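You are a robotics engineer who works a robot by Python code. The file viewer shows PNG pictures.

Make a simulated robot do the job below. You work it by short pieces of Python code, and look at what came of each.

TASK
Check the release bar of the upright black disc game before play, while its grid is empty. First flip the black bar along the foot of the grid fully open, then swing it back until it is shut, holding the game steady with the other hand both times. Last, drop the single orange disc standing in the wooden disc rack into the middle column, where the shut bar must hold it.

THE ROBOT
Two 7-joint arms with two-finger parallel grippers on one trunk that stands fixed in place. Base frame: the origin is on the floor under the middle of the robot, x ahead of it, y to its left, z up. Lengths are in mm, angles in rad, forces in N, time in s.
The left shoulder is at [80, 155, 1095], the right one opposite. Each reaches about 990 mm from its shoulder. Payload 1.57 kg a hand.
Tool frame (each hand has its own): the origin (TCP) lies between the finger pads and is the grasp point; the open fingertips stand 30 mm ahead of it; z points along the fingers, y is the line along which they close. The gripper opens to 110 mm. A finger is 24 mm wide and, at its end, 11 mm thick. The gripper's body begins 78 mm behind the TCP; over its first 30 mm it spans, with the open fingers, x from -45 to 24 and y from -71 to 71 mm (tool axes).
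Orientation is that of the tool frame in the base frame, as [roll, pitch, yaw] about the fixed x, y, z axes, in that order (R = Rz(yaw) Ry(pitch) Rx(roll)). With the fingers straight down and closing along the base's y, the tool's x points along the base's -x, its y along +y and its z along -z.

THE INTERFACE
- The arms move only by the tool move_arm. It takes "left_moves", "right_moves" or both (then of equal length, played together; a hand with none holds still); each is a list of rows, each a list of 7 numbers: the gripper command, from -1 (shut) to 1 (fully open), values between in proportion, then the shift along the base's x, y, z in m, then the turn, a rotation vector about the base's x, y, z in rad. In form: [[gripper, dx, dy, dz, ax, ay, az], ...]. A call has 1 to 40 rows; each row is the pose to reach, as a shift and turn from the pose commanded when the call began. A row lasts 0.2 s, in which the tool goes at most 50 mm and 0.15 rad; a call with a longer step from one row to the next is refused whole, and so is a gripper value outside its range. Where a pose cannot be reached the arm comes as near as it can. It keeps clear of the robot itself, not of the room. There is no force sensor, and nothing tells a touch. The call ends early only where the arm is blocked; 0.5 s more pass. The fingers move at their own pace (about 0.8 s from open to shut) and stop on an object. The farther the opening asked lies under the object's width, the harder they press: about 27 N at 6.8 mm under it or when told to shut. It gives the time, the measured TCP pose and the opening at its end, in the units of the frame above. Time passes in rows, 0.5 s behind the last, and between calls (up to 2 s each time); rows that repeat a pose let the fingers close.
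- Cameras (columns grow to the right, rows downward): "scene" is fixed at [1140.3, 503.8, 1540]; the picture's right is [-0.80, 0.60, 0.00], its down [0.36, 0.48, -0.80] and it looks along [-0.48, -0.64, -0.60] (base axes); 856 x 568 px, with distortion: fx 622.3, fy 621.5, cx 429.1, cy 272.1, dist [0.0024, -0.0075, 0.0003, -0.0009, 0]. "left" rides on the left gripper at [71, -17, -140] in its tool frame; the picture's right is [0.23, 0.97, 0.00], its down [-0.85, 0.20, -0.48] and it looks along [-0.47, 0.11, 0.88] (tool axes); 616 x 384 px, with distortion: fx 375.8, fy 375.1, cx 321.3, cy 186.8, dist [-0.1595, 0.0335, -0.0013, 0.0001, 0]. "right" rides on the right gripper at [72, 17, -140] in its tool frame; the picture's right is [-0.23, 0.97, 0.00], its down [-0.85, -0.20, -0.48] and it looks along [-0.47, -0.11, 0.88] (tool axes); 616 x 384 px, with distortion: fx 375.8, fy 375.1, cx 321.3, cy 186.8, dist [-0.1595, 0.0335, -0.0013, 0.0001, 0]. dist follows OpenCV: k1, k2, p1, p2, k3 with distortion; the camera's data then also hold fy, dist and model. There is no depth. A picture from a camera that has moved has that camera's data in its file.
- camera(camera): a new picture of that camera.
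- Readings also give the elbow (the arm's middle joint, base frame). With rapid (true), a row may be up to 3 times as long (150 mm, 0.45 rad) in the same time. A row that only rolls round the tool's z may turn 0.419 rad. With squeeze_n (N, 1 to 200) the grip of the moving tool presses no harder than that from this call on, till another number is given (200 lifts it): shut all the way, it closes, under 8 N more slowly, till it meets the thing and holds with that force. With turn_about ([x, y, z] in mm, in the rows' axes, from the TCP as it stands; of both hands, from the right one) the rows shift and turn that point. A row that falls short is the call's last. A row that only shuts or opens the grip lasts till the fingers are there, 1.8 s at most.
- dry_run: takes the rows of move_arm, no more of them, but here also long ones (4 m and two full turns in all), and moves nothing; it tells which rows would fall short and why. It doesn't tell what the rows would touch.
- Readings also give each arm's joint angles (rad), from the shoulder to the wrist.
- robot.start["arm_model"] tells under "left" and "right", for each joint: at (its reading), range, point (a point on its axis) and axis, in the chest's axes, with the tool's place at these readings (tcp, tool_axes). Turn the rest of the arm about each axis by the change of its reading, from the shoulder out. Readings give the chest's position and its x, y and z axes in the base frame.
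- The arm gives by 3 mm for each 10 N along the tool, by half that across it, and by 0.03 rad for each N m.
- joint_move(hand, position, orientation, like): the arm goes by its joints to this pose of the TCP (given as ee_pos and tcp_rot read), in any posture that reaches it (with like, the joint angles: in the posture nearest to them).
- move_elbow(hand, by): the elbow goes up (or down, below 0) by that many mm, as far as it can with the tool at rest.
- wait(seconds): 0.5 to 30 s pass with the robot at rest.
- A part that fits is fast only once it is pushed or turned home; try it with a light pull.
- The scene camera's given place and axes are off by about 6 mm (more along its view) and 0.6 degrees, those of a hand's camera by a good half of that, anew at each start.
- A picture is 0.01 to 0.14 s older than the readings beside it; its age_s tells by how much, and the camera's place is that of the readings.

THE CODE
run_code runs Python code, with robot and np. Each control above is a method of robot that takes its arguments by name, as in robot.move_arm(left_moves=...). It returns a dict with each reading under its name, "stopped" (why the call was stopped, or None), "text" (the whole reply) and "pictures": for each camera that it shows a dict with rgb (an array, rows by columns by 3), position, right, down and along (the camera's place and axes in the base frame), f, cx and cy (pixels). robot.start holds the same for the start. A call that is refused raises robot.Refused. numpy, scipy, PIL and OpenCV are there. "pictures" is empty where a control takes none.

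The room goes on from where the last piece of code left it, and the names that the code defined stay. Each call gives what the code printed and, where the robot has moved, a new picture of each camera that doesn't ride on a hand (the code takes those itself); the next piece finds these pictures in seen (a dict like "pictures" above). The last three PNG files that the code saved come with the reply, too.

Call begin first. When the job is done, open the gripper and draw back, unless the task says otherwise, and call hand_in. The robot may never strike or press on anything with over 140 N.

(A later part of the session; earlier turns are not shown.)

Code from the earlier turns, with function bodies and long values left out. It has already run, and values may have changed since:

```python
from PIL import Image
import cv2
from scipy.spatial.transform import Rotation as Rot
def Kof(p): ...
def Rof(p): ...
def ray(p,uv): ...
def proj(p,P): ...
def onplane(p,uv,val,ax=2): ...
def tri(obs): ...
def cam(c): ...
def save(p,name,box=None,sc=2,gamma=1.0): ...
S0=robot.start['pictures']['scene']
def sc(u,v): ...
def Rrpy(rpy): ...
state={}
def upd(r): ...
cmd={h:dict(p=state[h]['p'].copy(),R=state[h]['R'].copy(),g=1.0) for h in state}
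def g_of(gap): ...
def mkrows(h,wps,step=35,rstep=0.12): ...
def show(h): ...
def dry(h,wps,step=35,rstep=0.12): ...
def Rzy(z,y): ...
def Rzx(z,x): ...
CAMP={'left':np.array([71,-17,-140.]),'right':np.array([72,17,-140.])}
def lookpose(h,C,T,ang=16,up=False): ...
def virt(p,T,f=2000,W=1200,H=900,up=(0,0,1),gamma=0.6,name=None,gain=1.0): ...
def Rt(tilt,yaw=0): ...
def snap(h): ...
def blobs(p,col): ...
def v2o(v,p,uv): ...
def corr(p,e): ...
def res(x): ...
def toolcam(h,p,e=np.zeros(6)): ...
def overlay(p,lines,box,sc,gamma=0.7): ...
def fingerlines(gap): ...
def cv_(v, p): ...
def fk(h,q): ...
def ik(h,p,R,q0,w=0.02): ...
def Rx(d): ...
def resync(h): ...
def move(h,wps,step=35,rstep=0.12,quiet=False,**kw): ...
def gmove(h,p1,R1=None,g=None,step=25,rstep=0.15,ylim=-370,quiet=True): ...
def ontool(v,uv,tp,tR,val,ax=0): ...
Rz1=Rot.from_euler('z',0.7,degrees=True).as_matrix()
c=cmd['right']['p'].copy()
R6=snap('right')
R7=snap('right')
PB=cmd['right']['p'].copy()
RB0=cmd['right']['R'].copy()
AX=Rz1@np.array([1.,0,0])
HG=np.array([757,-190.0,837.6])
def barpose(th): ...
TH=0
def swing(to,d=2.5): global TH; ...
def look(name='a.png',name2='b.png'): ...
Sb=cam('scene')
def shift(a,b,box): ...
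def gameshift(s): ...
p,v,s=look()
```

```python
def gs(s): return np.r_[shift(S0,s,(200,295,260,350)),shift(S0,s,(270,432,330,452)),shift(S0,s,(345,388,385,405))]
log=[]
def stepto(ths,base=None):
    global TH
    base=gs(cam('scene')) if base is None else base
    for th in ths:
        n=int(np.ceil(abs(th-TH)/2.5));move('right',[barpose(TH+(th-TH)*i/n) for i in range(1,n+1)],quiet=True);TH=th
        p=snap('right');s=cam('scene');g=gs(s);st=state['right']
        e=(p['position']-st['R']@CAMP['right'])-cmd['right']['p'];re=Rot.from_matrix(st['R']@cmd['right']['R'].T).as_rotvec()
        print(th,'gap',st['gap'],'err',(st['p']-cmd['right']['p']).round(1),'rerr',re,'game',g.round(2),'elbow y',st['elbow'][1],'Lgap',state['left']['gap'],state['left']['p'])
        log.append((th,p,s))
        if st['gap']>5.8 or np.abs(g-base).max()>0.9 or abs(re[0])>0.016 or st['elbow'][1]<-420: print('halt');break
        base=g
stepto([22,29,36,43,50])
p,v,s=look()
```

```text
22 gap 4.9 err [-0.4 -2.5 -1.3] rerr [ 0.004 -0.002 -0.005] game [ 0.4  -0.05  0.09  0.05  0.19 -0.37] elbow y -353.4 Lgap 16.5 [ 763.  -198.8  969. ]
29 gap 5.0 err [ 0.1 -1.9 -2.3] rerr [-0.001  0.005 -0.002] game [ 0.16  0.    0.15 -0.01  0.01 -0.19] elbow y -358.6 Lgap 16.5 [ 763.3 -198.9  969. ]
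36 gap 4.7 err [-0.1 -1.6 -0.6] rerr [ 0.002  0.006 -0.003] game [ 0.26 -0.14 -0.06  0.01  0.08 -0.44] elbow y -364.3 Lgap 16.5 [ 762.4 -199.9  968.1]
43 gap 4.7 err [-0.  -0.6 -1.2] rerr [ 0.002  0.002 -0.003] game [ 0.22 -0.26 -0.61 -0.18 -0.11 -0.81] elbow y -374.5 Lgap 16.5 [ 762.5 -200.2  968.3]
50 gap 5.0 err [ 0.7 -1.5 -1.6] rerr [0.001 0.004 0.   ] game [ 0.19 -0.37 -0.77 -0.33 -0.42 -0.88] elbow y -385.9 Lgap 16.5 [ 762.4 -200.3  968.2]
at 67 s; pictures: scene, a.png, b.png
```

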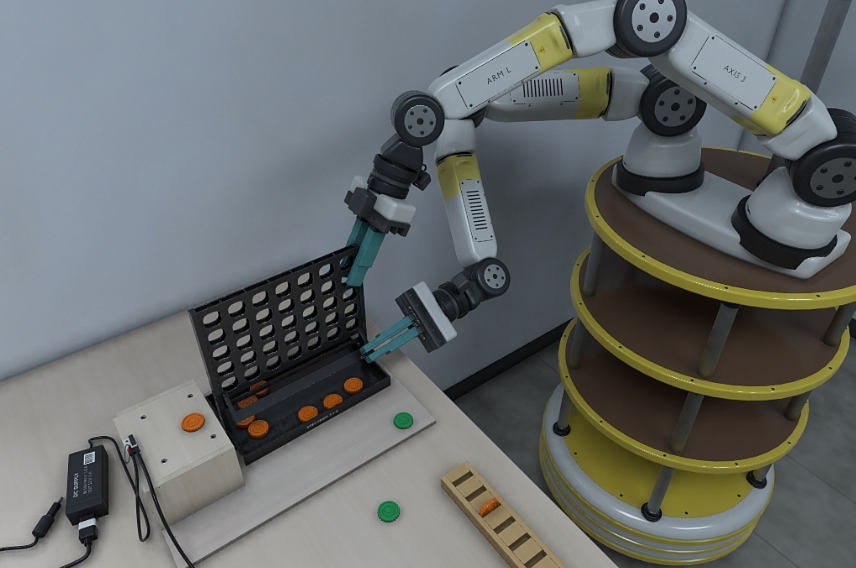

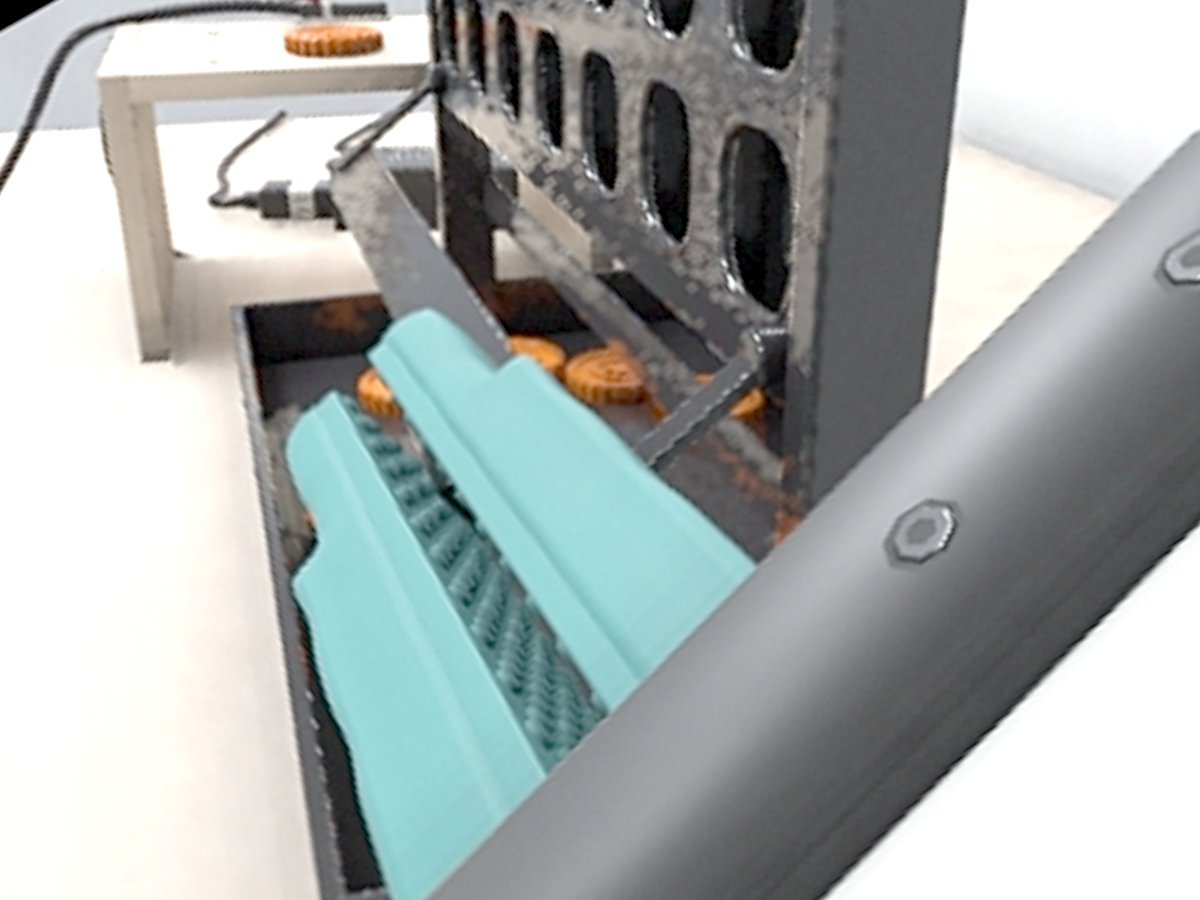

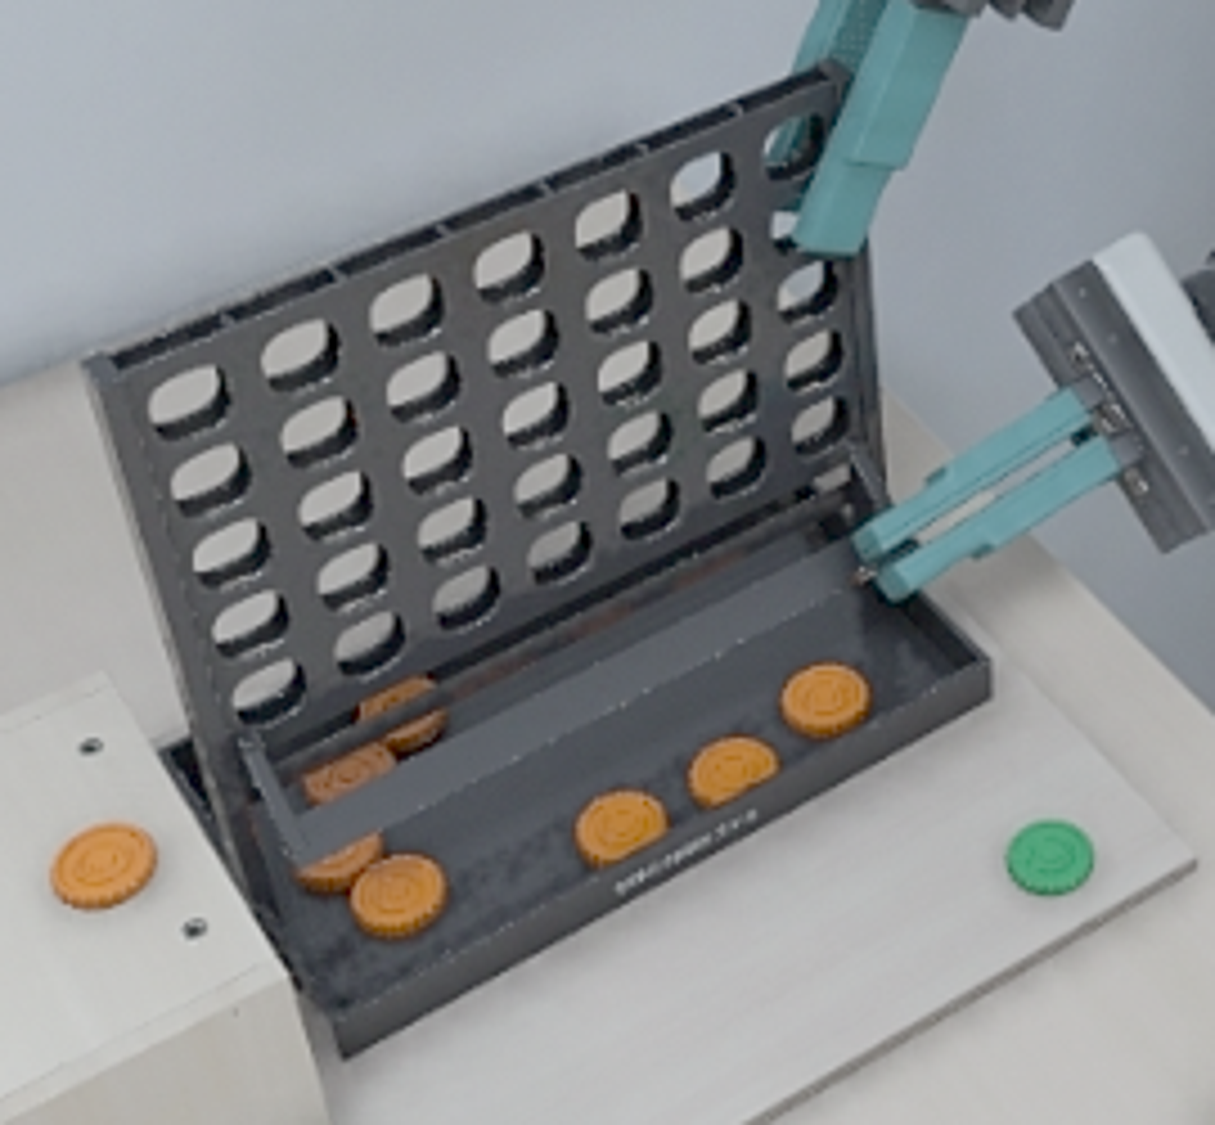

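```python
def strip(ps,box=(250,30,470,210),sc=2.6,name='a.png',cols=3):
    ims=[]
    for p in ps:
        im=overlay(p,[],box,sc,0.6).copy()
        for x in range(0,im.shape[1],100): im[:,x]=(im[:,x]*0.5+np.array([128,0,0])).astype(np.uint8)
        for y in range(0,im.shape[0],100): im[y]=(im[y]*0.5+np.array([128,0,0])).astype(np.uint8)
        ims.append(im)
    while len(ims)%cols: ims.append(np.zeros_like(ims[0]))
    Image.fromarray(np.vstack([np.hstack(ims[i:i+cols]) for i in range(0,len(ims),cols)])).save(name)
strip([R7]+[l[1] for l in log])
```

```text
at 67 s; pictures: a.png
```

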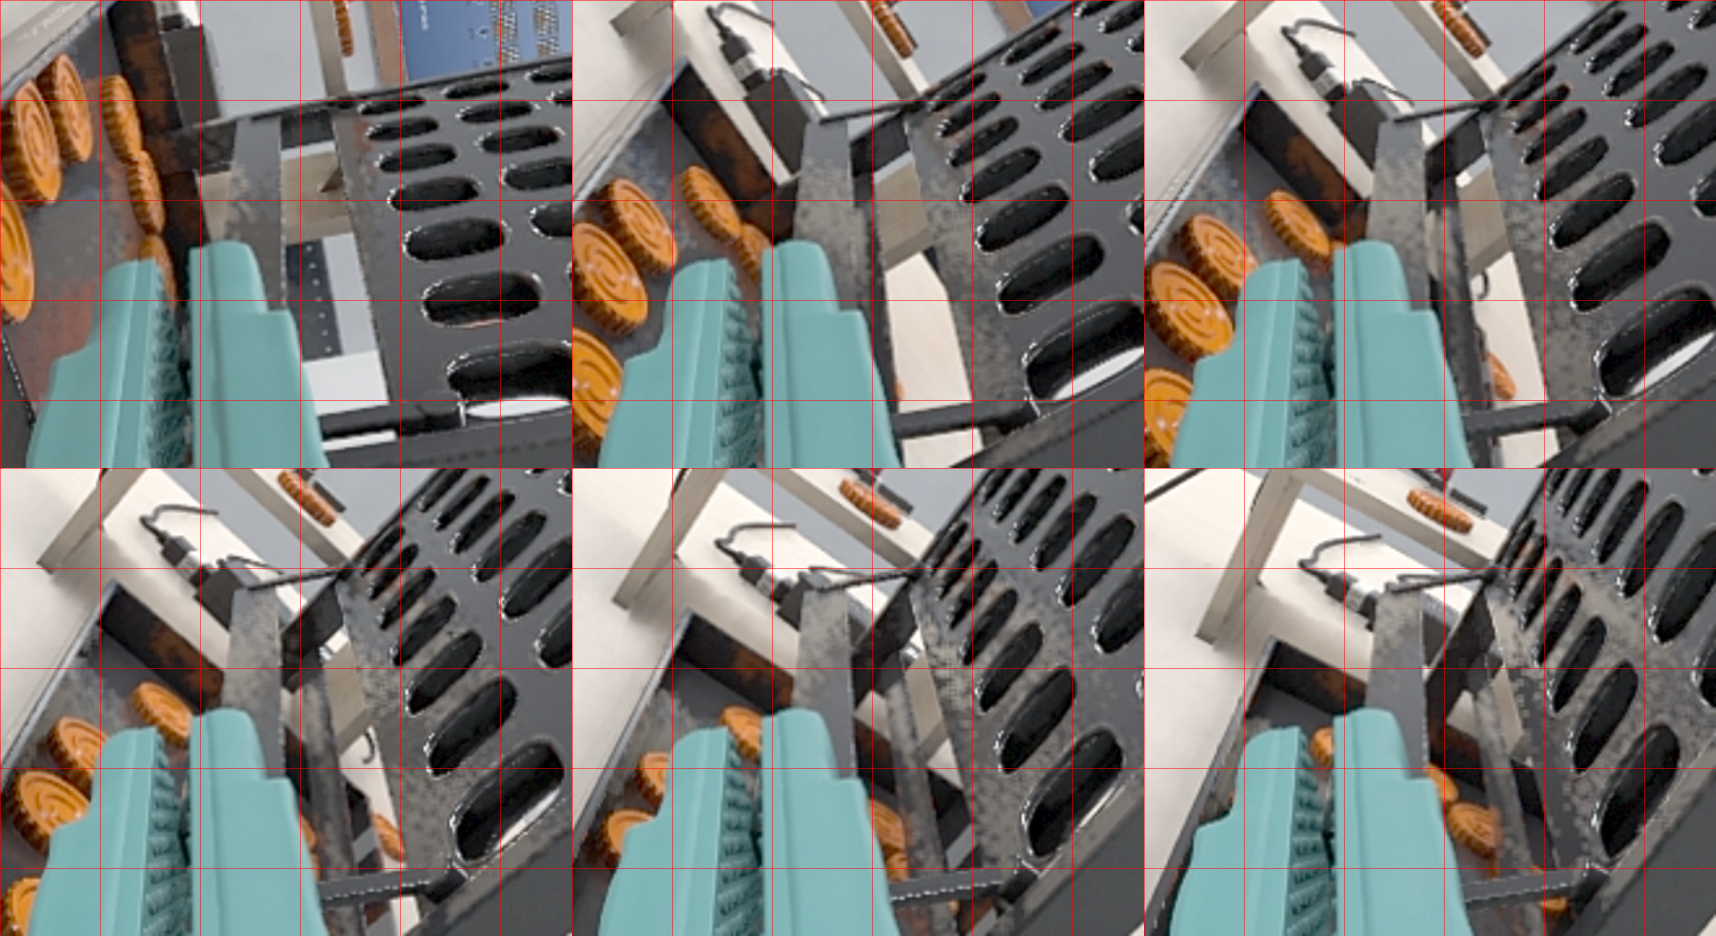

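```python
HG=HG+[0,0.8,1.8]
move('right',[barpose(50)])
log=[]
stepto([55,60,65,70,75])
strip([R7]+[l[1] for l in log])
s=cam('scene');save(s,'b.png',(170,230,440,480),4.5,0.55)
```

```text
right p [ 756.5 -147.7  828.3] err [-0.205 -2.34  -0.028] rerr [ 0.001  0.004 -0.003] gap 5.0 q [0.675, 1.405, 0.651, 1.883, -0.461, -1.251, 1.674] elbow [399.7, -387.8, 1094.1]
55 gap 4.9 err [-0.8 -2.6 -2. ] rerr [ 0.     0.006 -0.004] game [ 0.26 -0.09  0.1   0.03  0.05 -0.44] elbow y -393.8 Lgap 16.5 [ 762.5 -199.9  968.3]
60 gap 5.2 err [-1.7 -0.5 -2.9] rerr [-0.004  0.008  0.001] game [-0.19 -0.82  2.1   0.    1.39  0.1 ] elbow y -394.3 Lgap 16.5 [ 762.2 -199.5  971. ]
halt
at 70 s; pictures: scene, a.png, b.png
```

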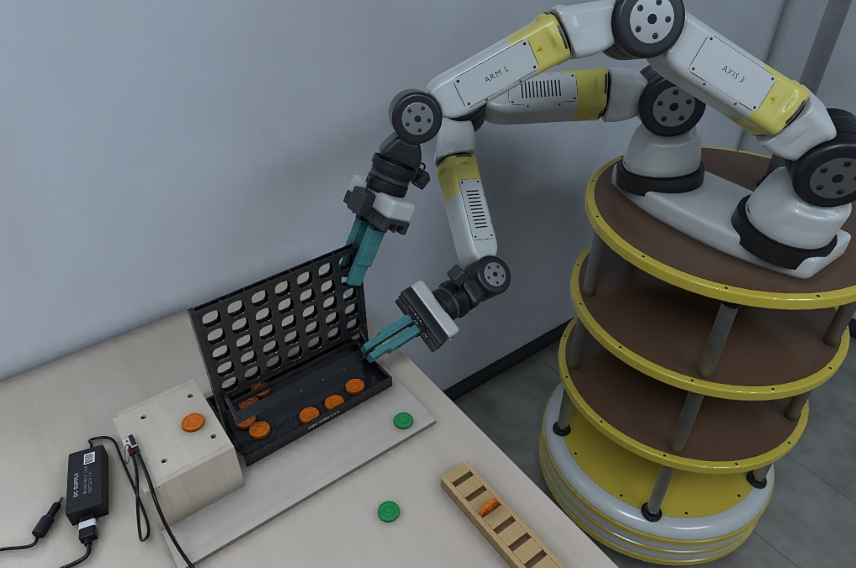

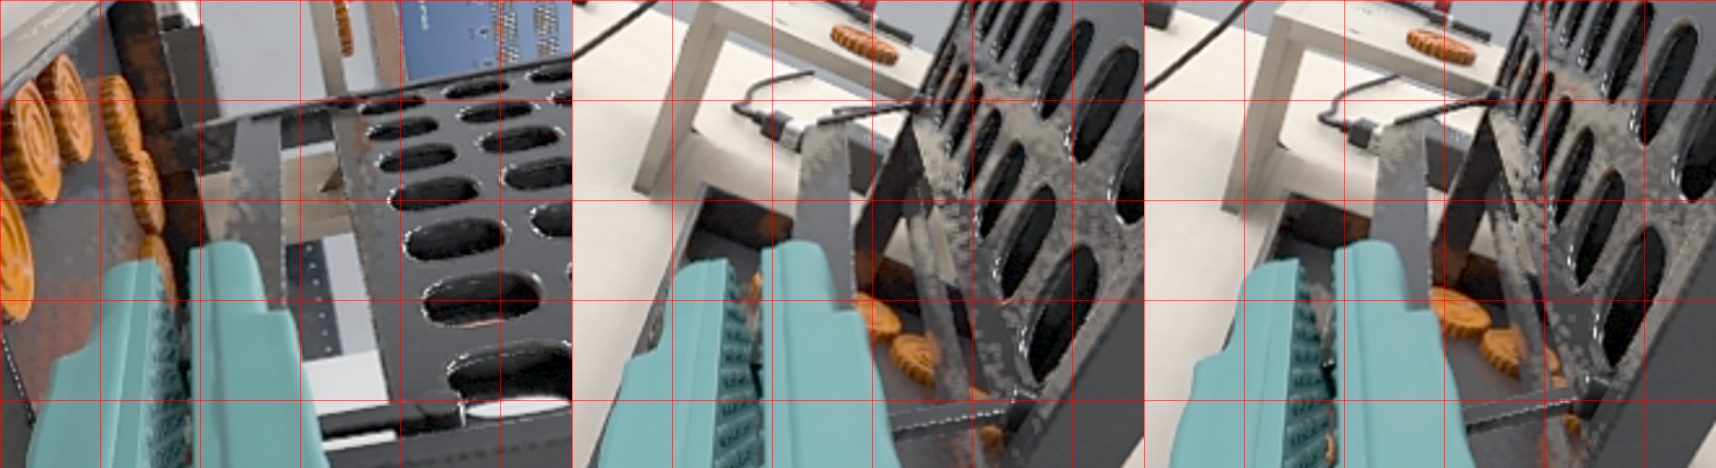

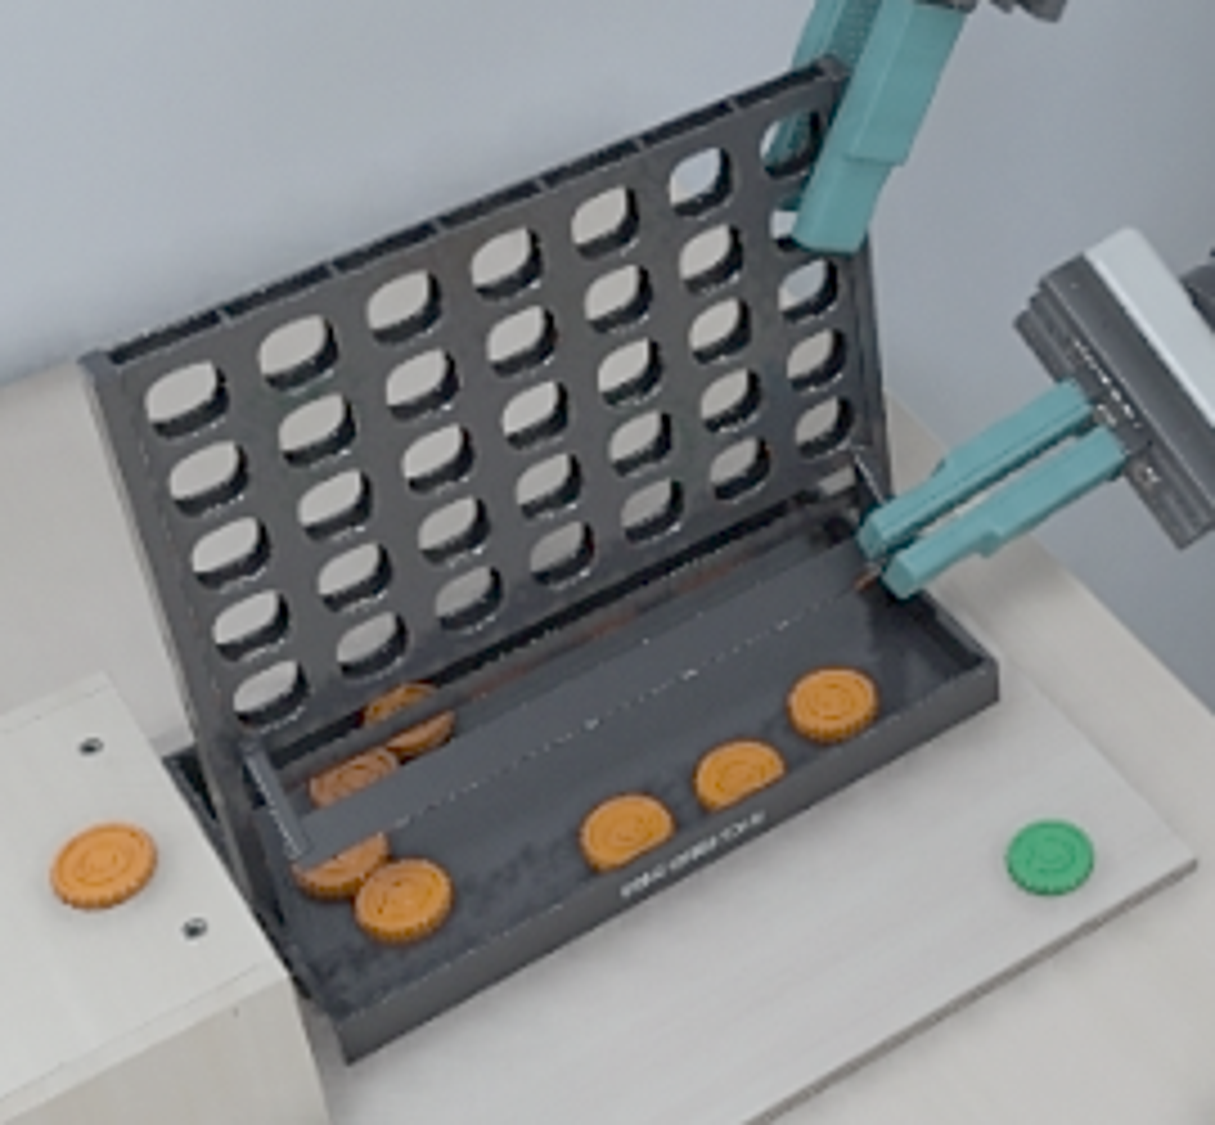

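```python
va=virt(log[0][1],(800,-175,825),1700,name='a.png',gain=1.2)
vb=virt(log[1][1],(800,-175,825),1700,name='b.png',gain=1.2)
```

```text
at 70 s; pictures: a.png, b.png
```

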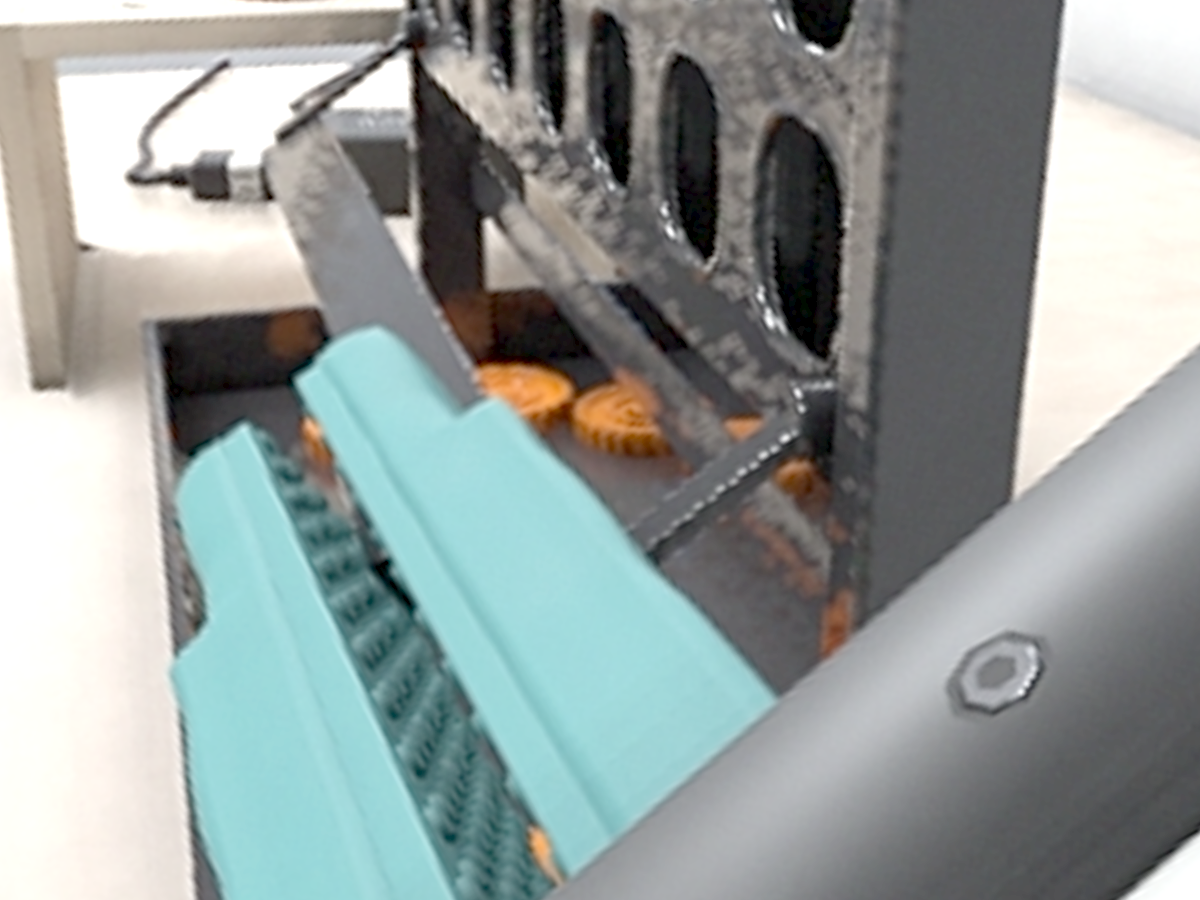

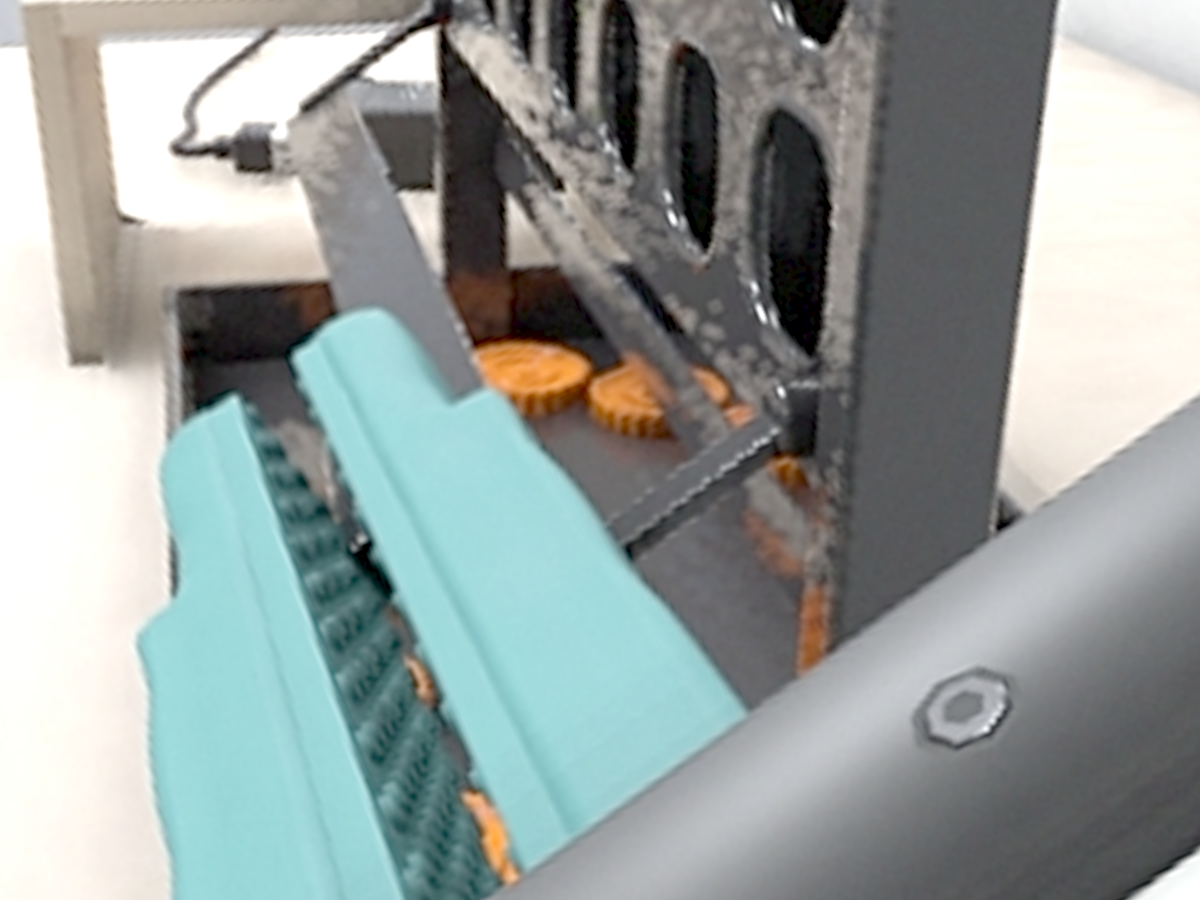

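```python
stepto([57.5]);stepto([55.5])
r=robot.wait(seconds=2);upd(r)
p,v,s=look();print(gs(s));show('left');show('right')
```

```text
57.5 gap 5.1 err [-0.2 -1.3 -1.8] rerr [ 0.003  0.005 -0.005] game [-0.05 -1.17  1.41 -0.17  0.97  0.03] elbow y -394.9 Lgap 16.5 [ 761.8 -199.5  970.7]
halt
55.5 gap 5.2 err [ 0.3 -1.3 -1. ] rerr [ 0.     0.004 -0.001] game [ 0.02 -0.74  0.89 -0.12  0.78 -0.15] elbow y -391.1 Lgap 16.5 [ 762.5 -199.5  968.5]
[ 0.272 -0.509  1.084 -0.064  0.976 -0.199]
left p [ 762.4 -199.3  968.5] err [-1.6 -2.5  0.5] rerr [ 0.009  0.002 -0.004] gap 16.5 q [-0.85, 1.063, -0.555, 1.131, 0.072, 0.668, 0.565] elbow [335.4, -72.4, 1299.6]
right p [ 756.6 -145.7  831.4] err [-0.095 -1.199 -1.181] rerr [-0.002  0.004 -0.002] gap 5.1 q [0.702, 1.421, 0.684, 1.887, -0.476, -1.239, 1.733] elbow [394.3, -391.1, 1085.8]
at 73 s; pictures: scene, a.png, b.png
```

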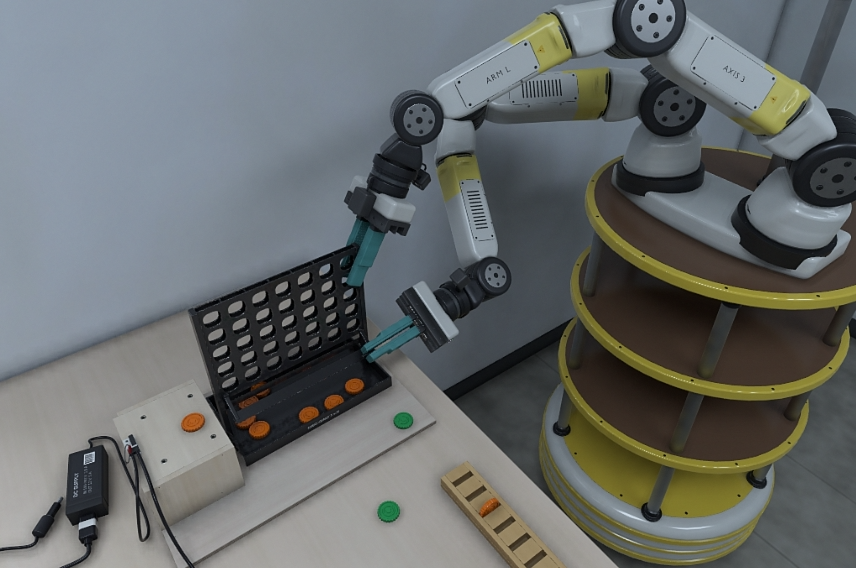

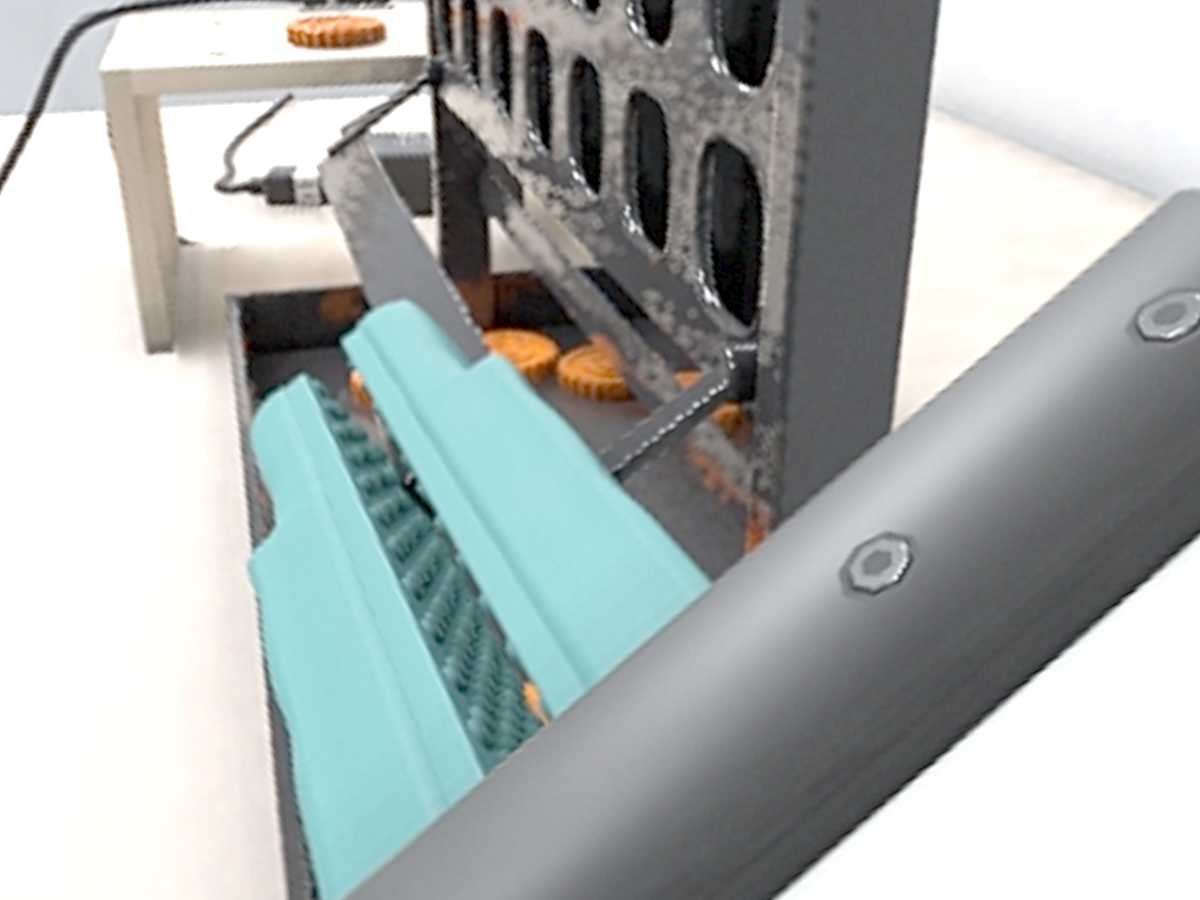

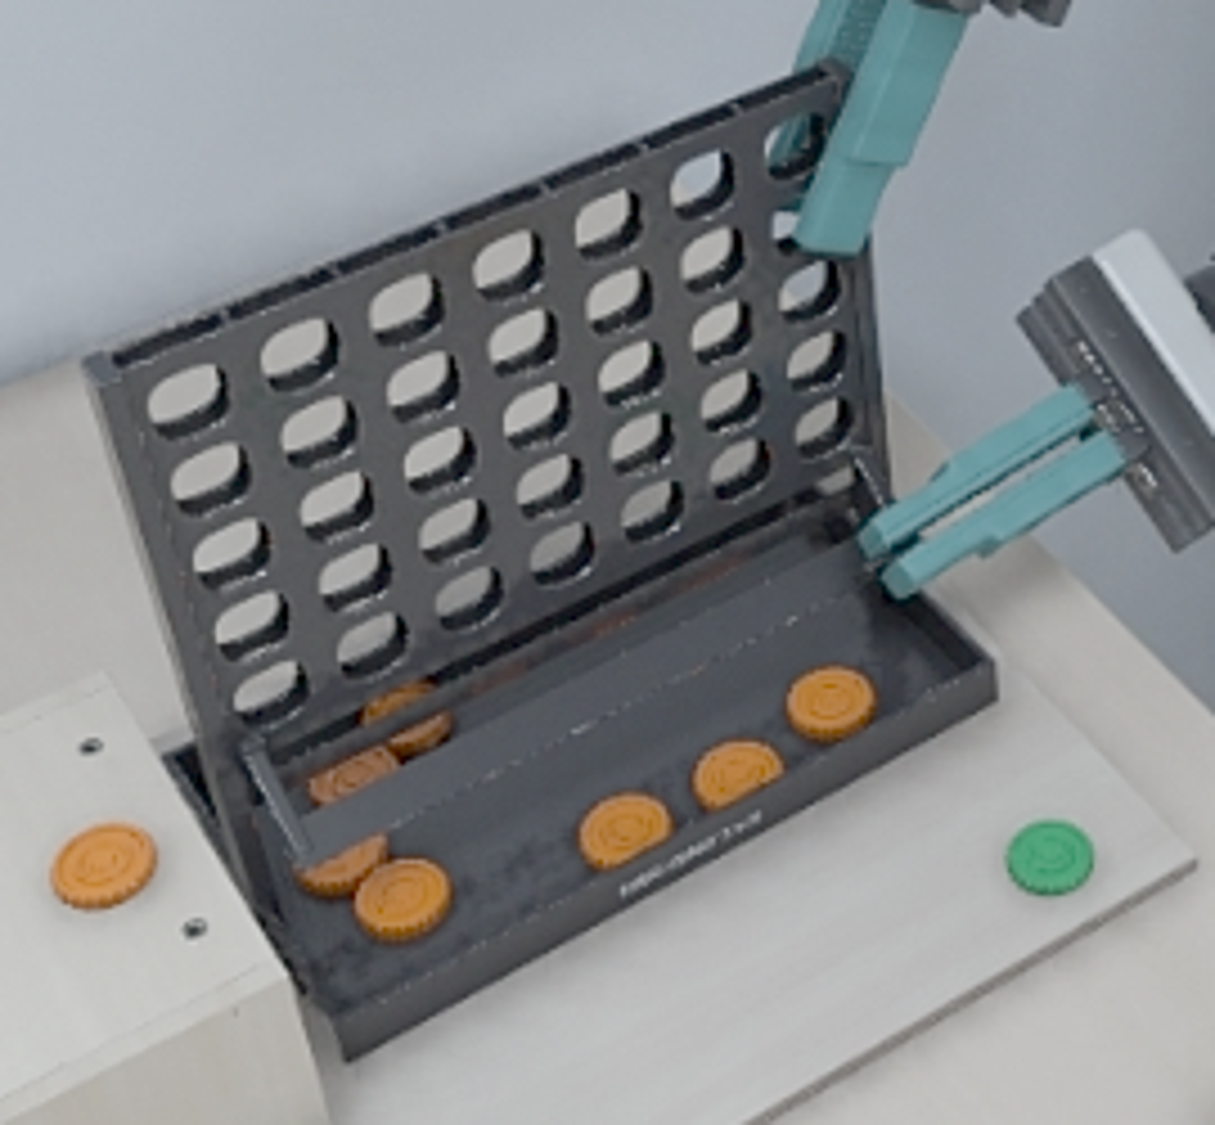

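```python
log=[]
for th in [45,35,25,15,8,3]: stepto([th])
strip([R7]+[l[1] for l in log[1:]])
p,v,s=look('b.png','c.png')
```

```text
45 gap 5.2 err [ 1.7 -1.9 -0.8] rerr [ 0.004  0.002 -0.002] game [ 0.26 -0.06  0.21 -0.04  0.08 -0.18] elbow y -382.1 Lgap 16.5 [ 763.2 -199.3  968.3]
35 gap 5.2 err [-0.2 -0.3 -1.1] rerr [-0.001  0.006 -0.005] game [ 0.35 -0.19  0.3  -0.12  0.15 -0.24] elbow y -365.7 Lgap 16.5 [ 763.1 -199.2  968.6]
25 gap 5.1 err [-0.1 -3.2 -2.2] rerr [ 0.003  0.002 -0.003] game [ 0.22 -0.2   0.19 -0.21  0.01 -0.24] elbow y -355.0 Lgap 16.5 [ 763.1 -199.4  968.4]
15 gap 5.1 err [ 0.3 -1.4 -2.3] rerr [ 0.003 -0.    -0.006] game [ 0.5  -0.08  0.65 -0.27  0.29 -0.07] elbow y -346.7 Lgap 16.5 [ 763.  -198.9  968.4]
8 gap 5.1 err [ 0.1 -2.  -1.1] rerr [ 0.002 -0.003 -0.007] game [ 0.38 -0.22  0.14 -0.01  0.27 -0.06] elbow y -333.3 Lgap 16.5 [ 763.  -199.   968.3]
3 gap 5.3 err [ 0.6 -2.1 -2. ] rerr [-0.001 -0.    -0.   ] game [ 0.42 -0.15  0.12 -0.05  0.04 -0.26] elbow y -329.4 Lgap 16.5 [ 762.9 -199.4  968.2]
at 79 s; pictures: scene, a.png, b.png, c.png
```

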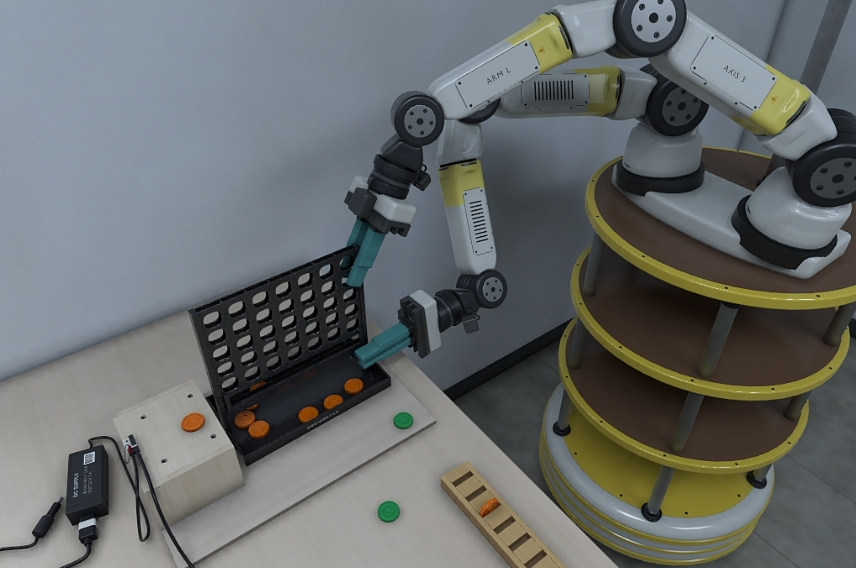

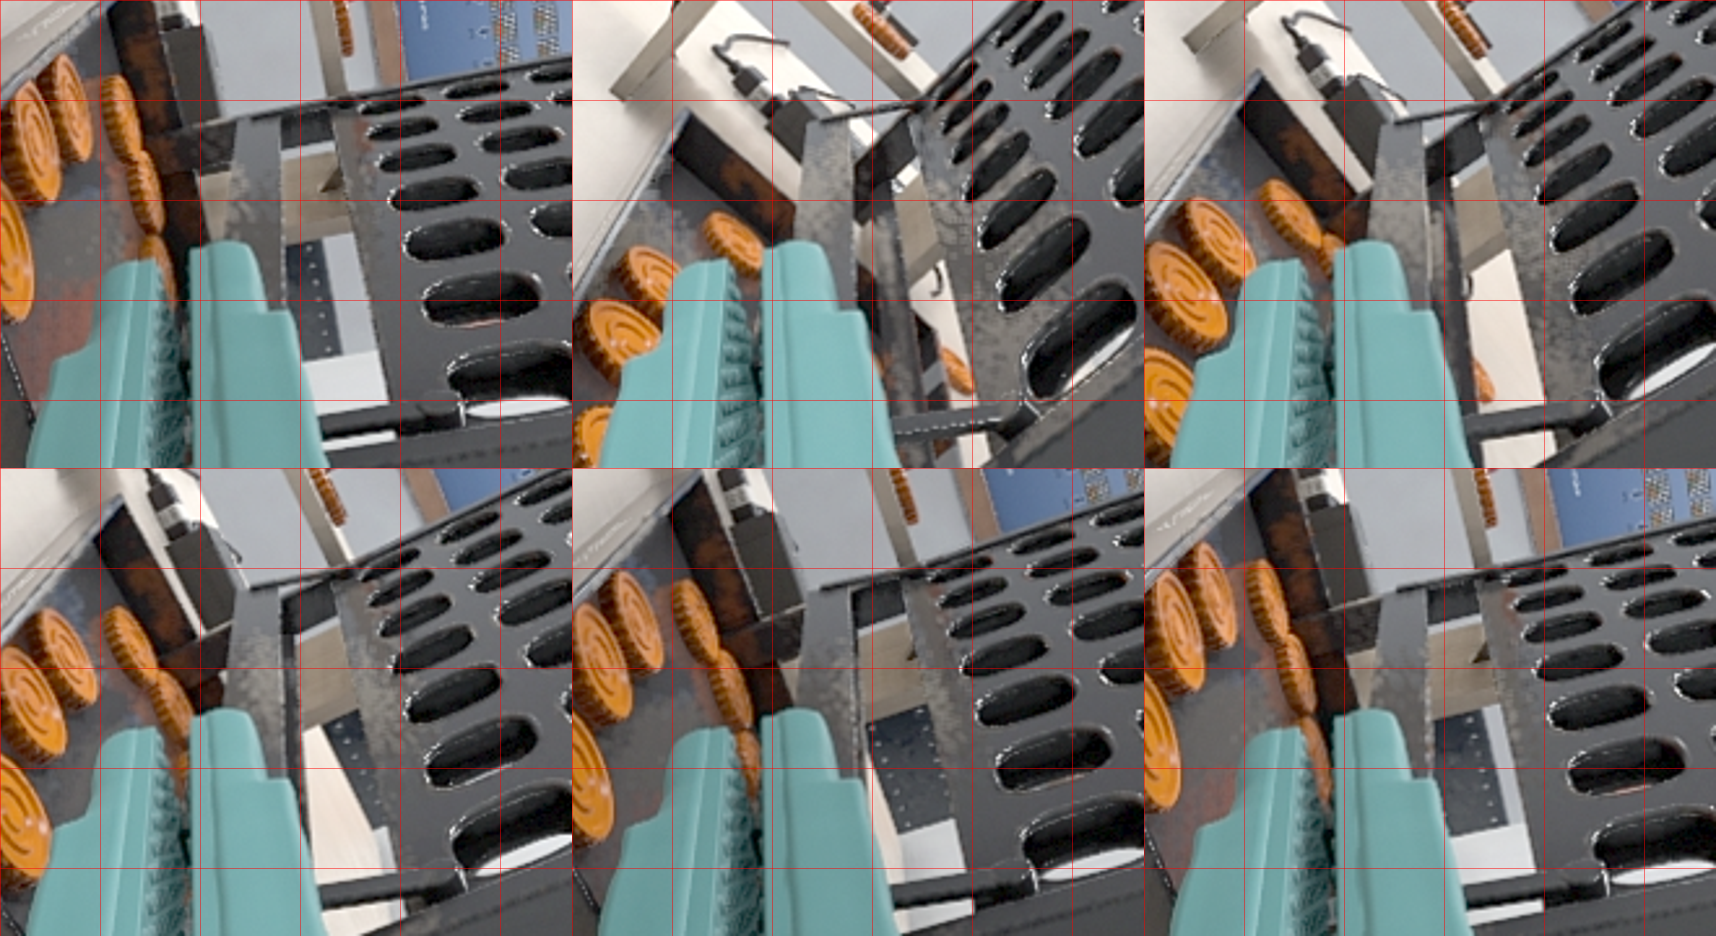

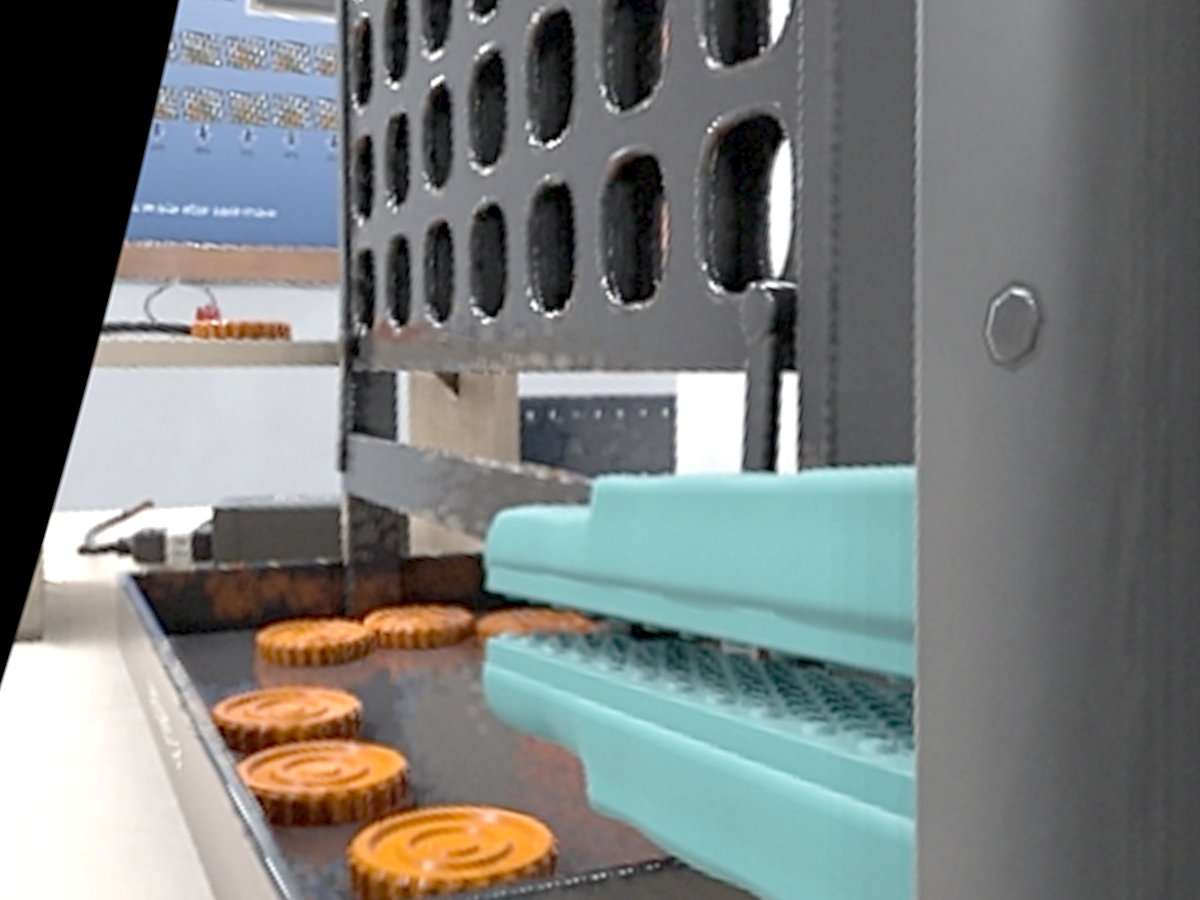

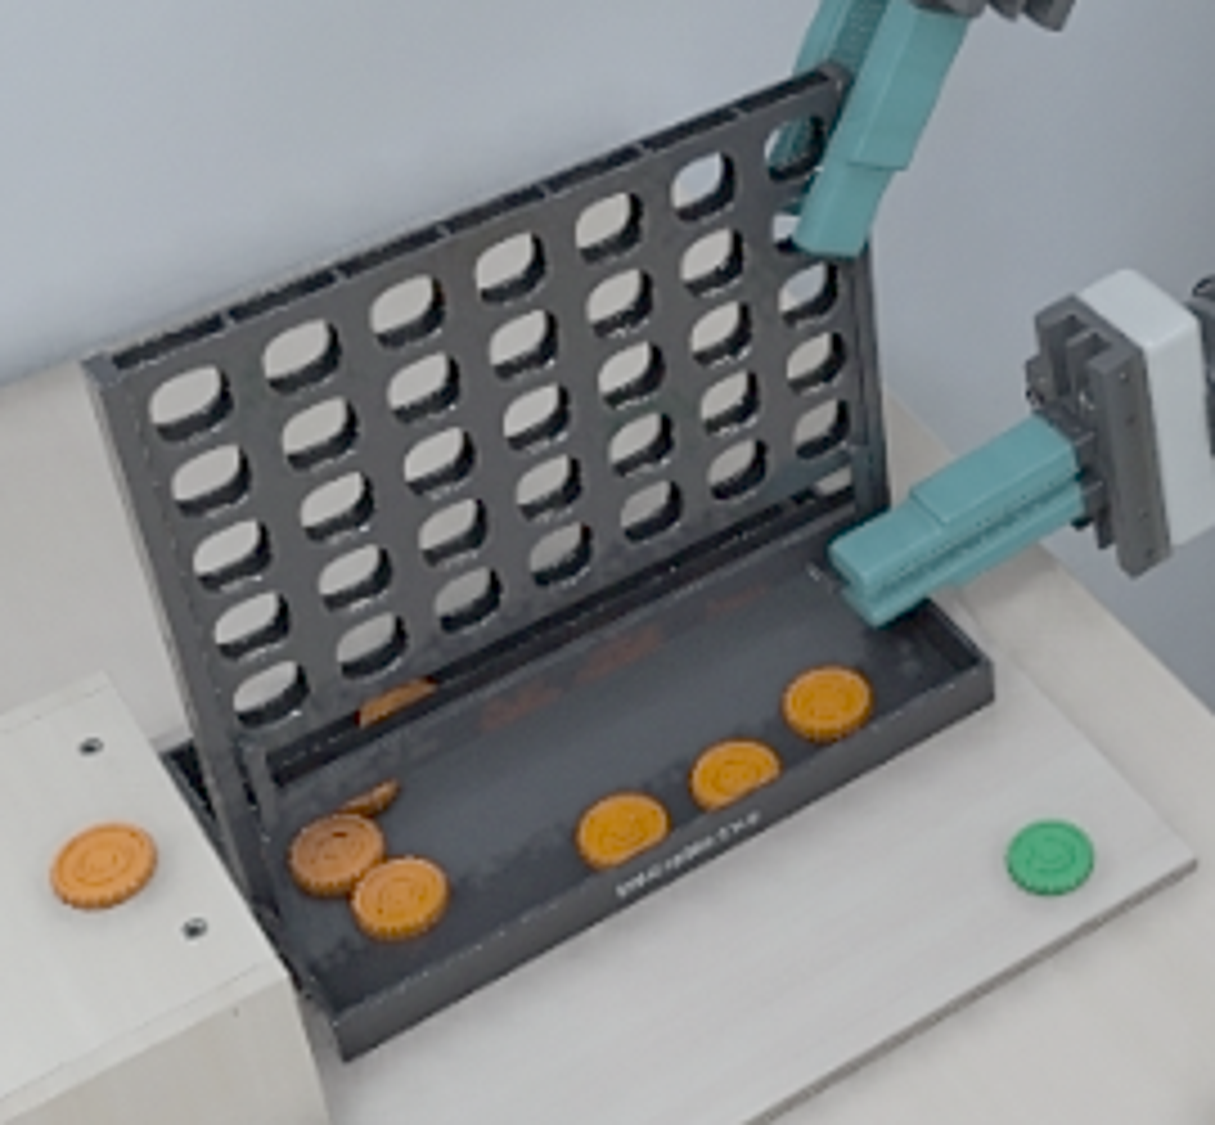

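```python
log=[]
for th in [0,-2.5]: stepto([th])
strip([R7]+[l[1] for l in log])
p,v,s=look('b.png','c.png')
```

```text
0 gap 5.1 err [ 0.3 -2.6 -1.1] rerr [ 0.001  0.003 -0.   ] game [ 0.23 -0.12  0.12 -0.07  0.06 -0.19] elbow y -327.1 Lgap 16.5 [ 763.2 -199.2  968.4]
-2.5 gap 5.1 err [ 0.1 -1.5 -1.2] rerr [ 0.007 -0.001  0.001] game [ 0.29 -0.26 -0.47 -0.12 -0.06 -0.53] elbow y -321.3 Lgap 16.5 [ 763.1 -199.5  968.3]
at 80 s; pictures: scene, a.png, b.png, c.png
```

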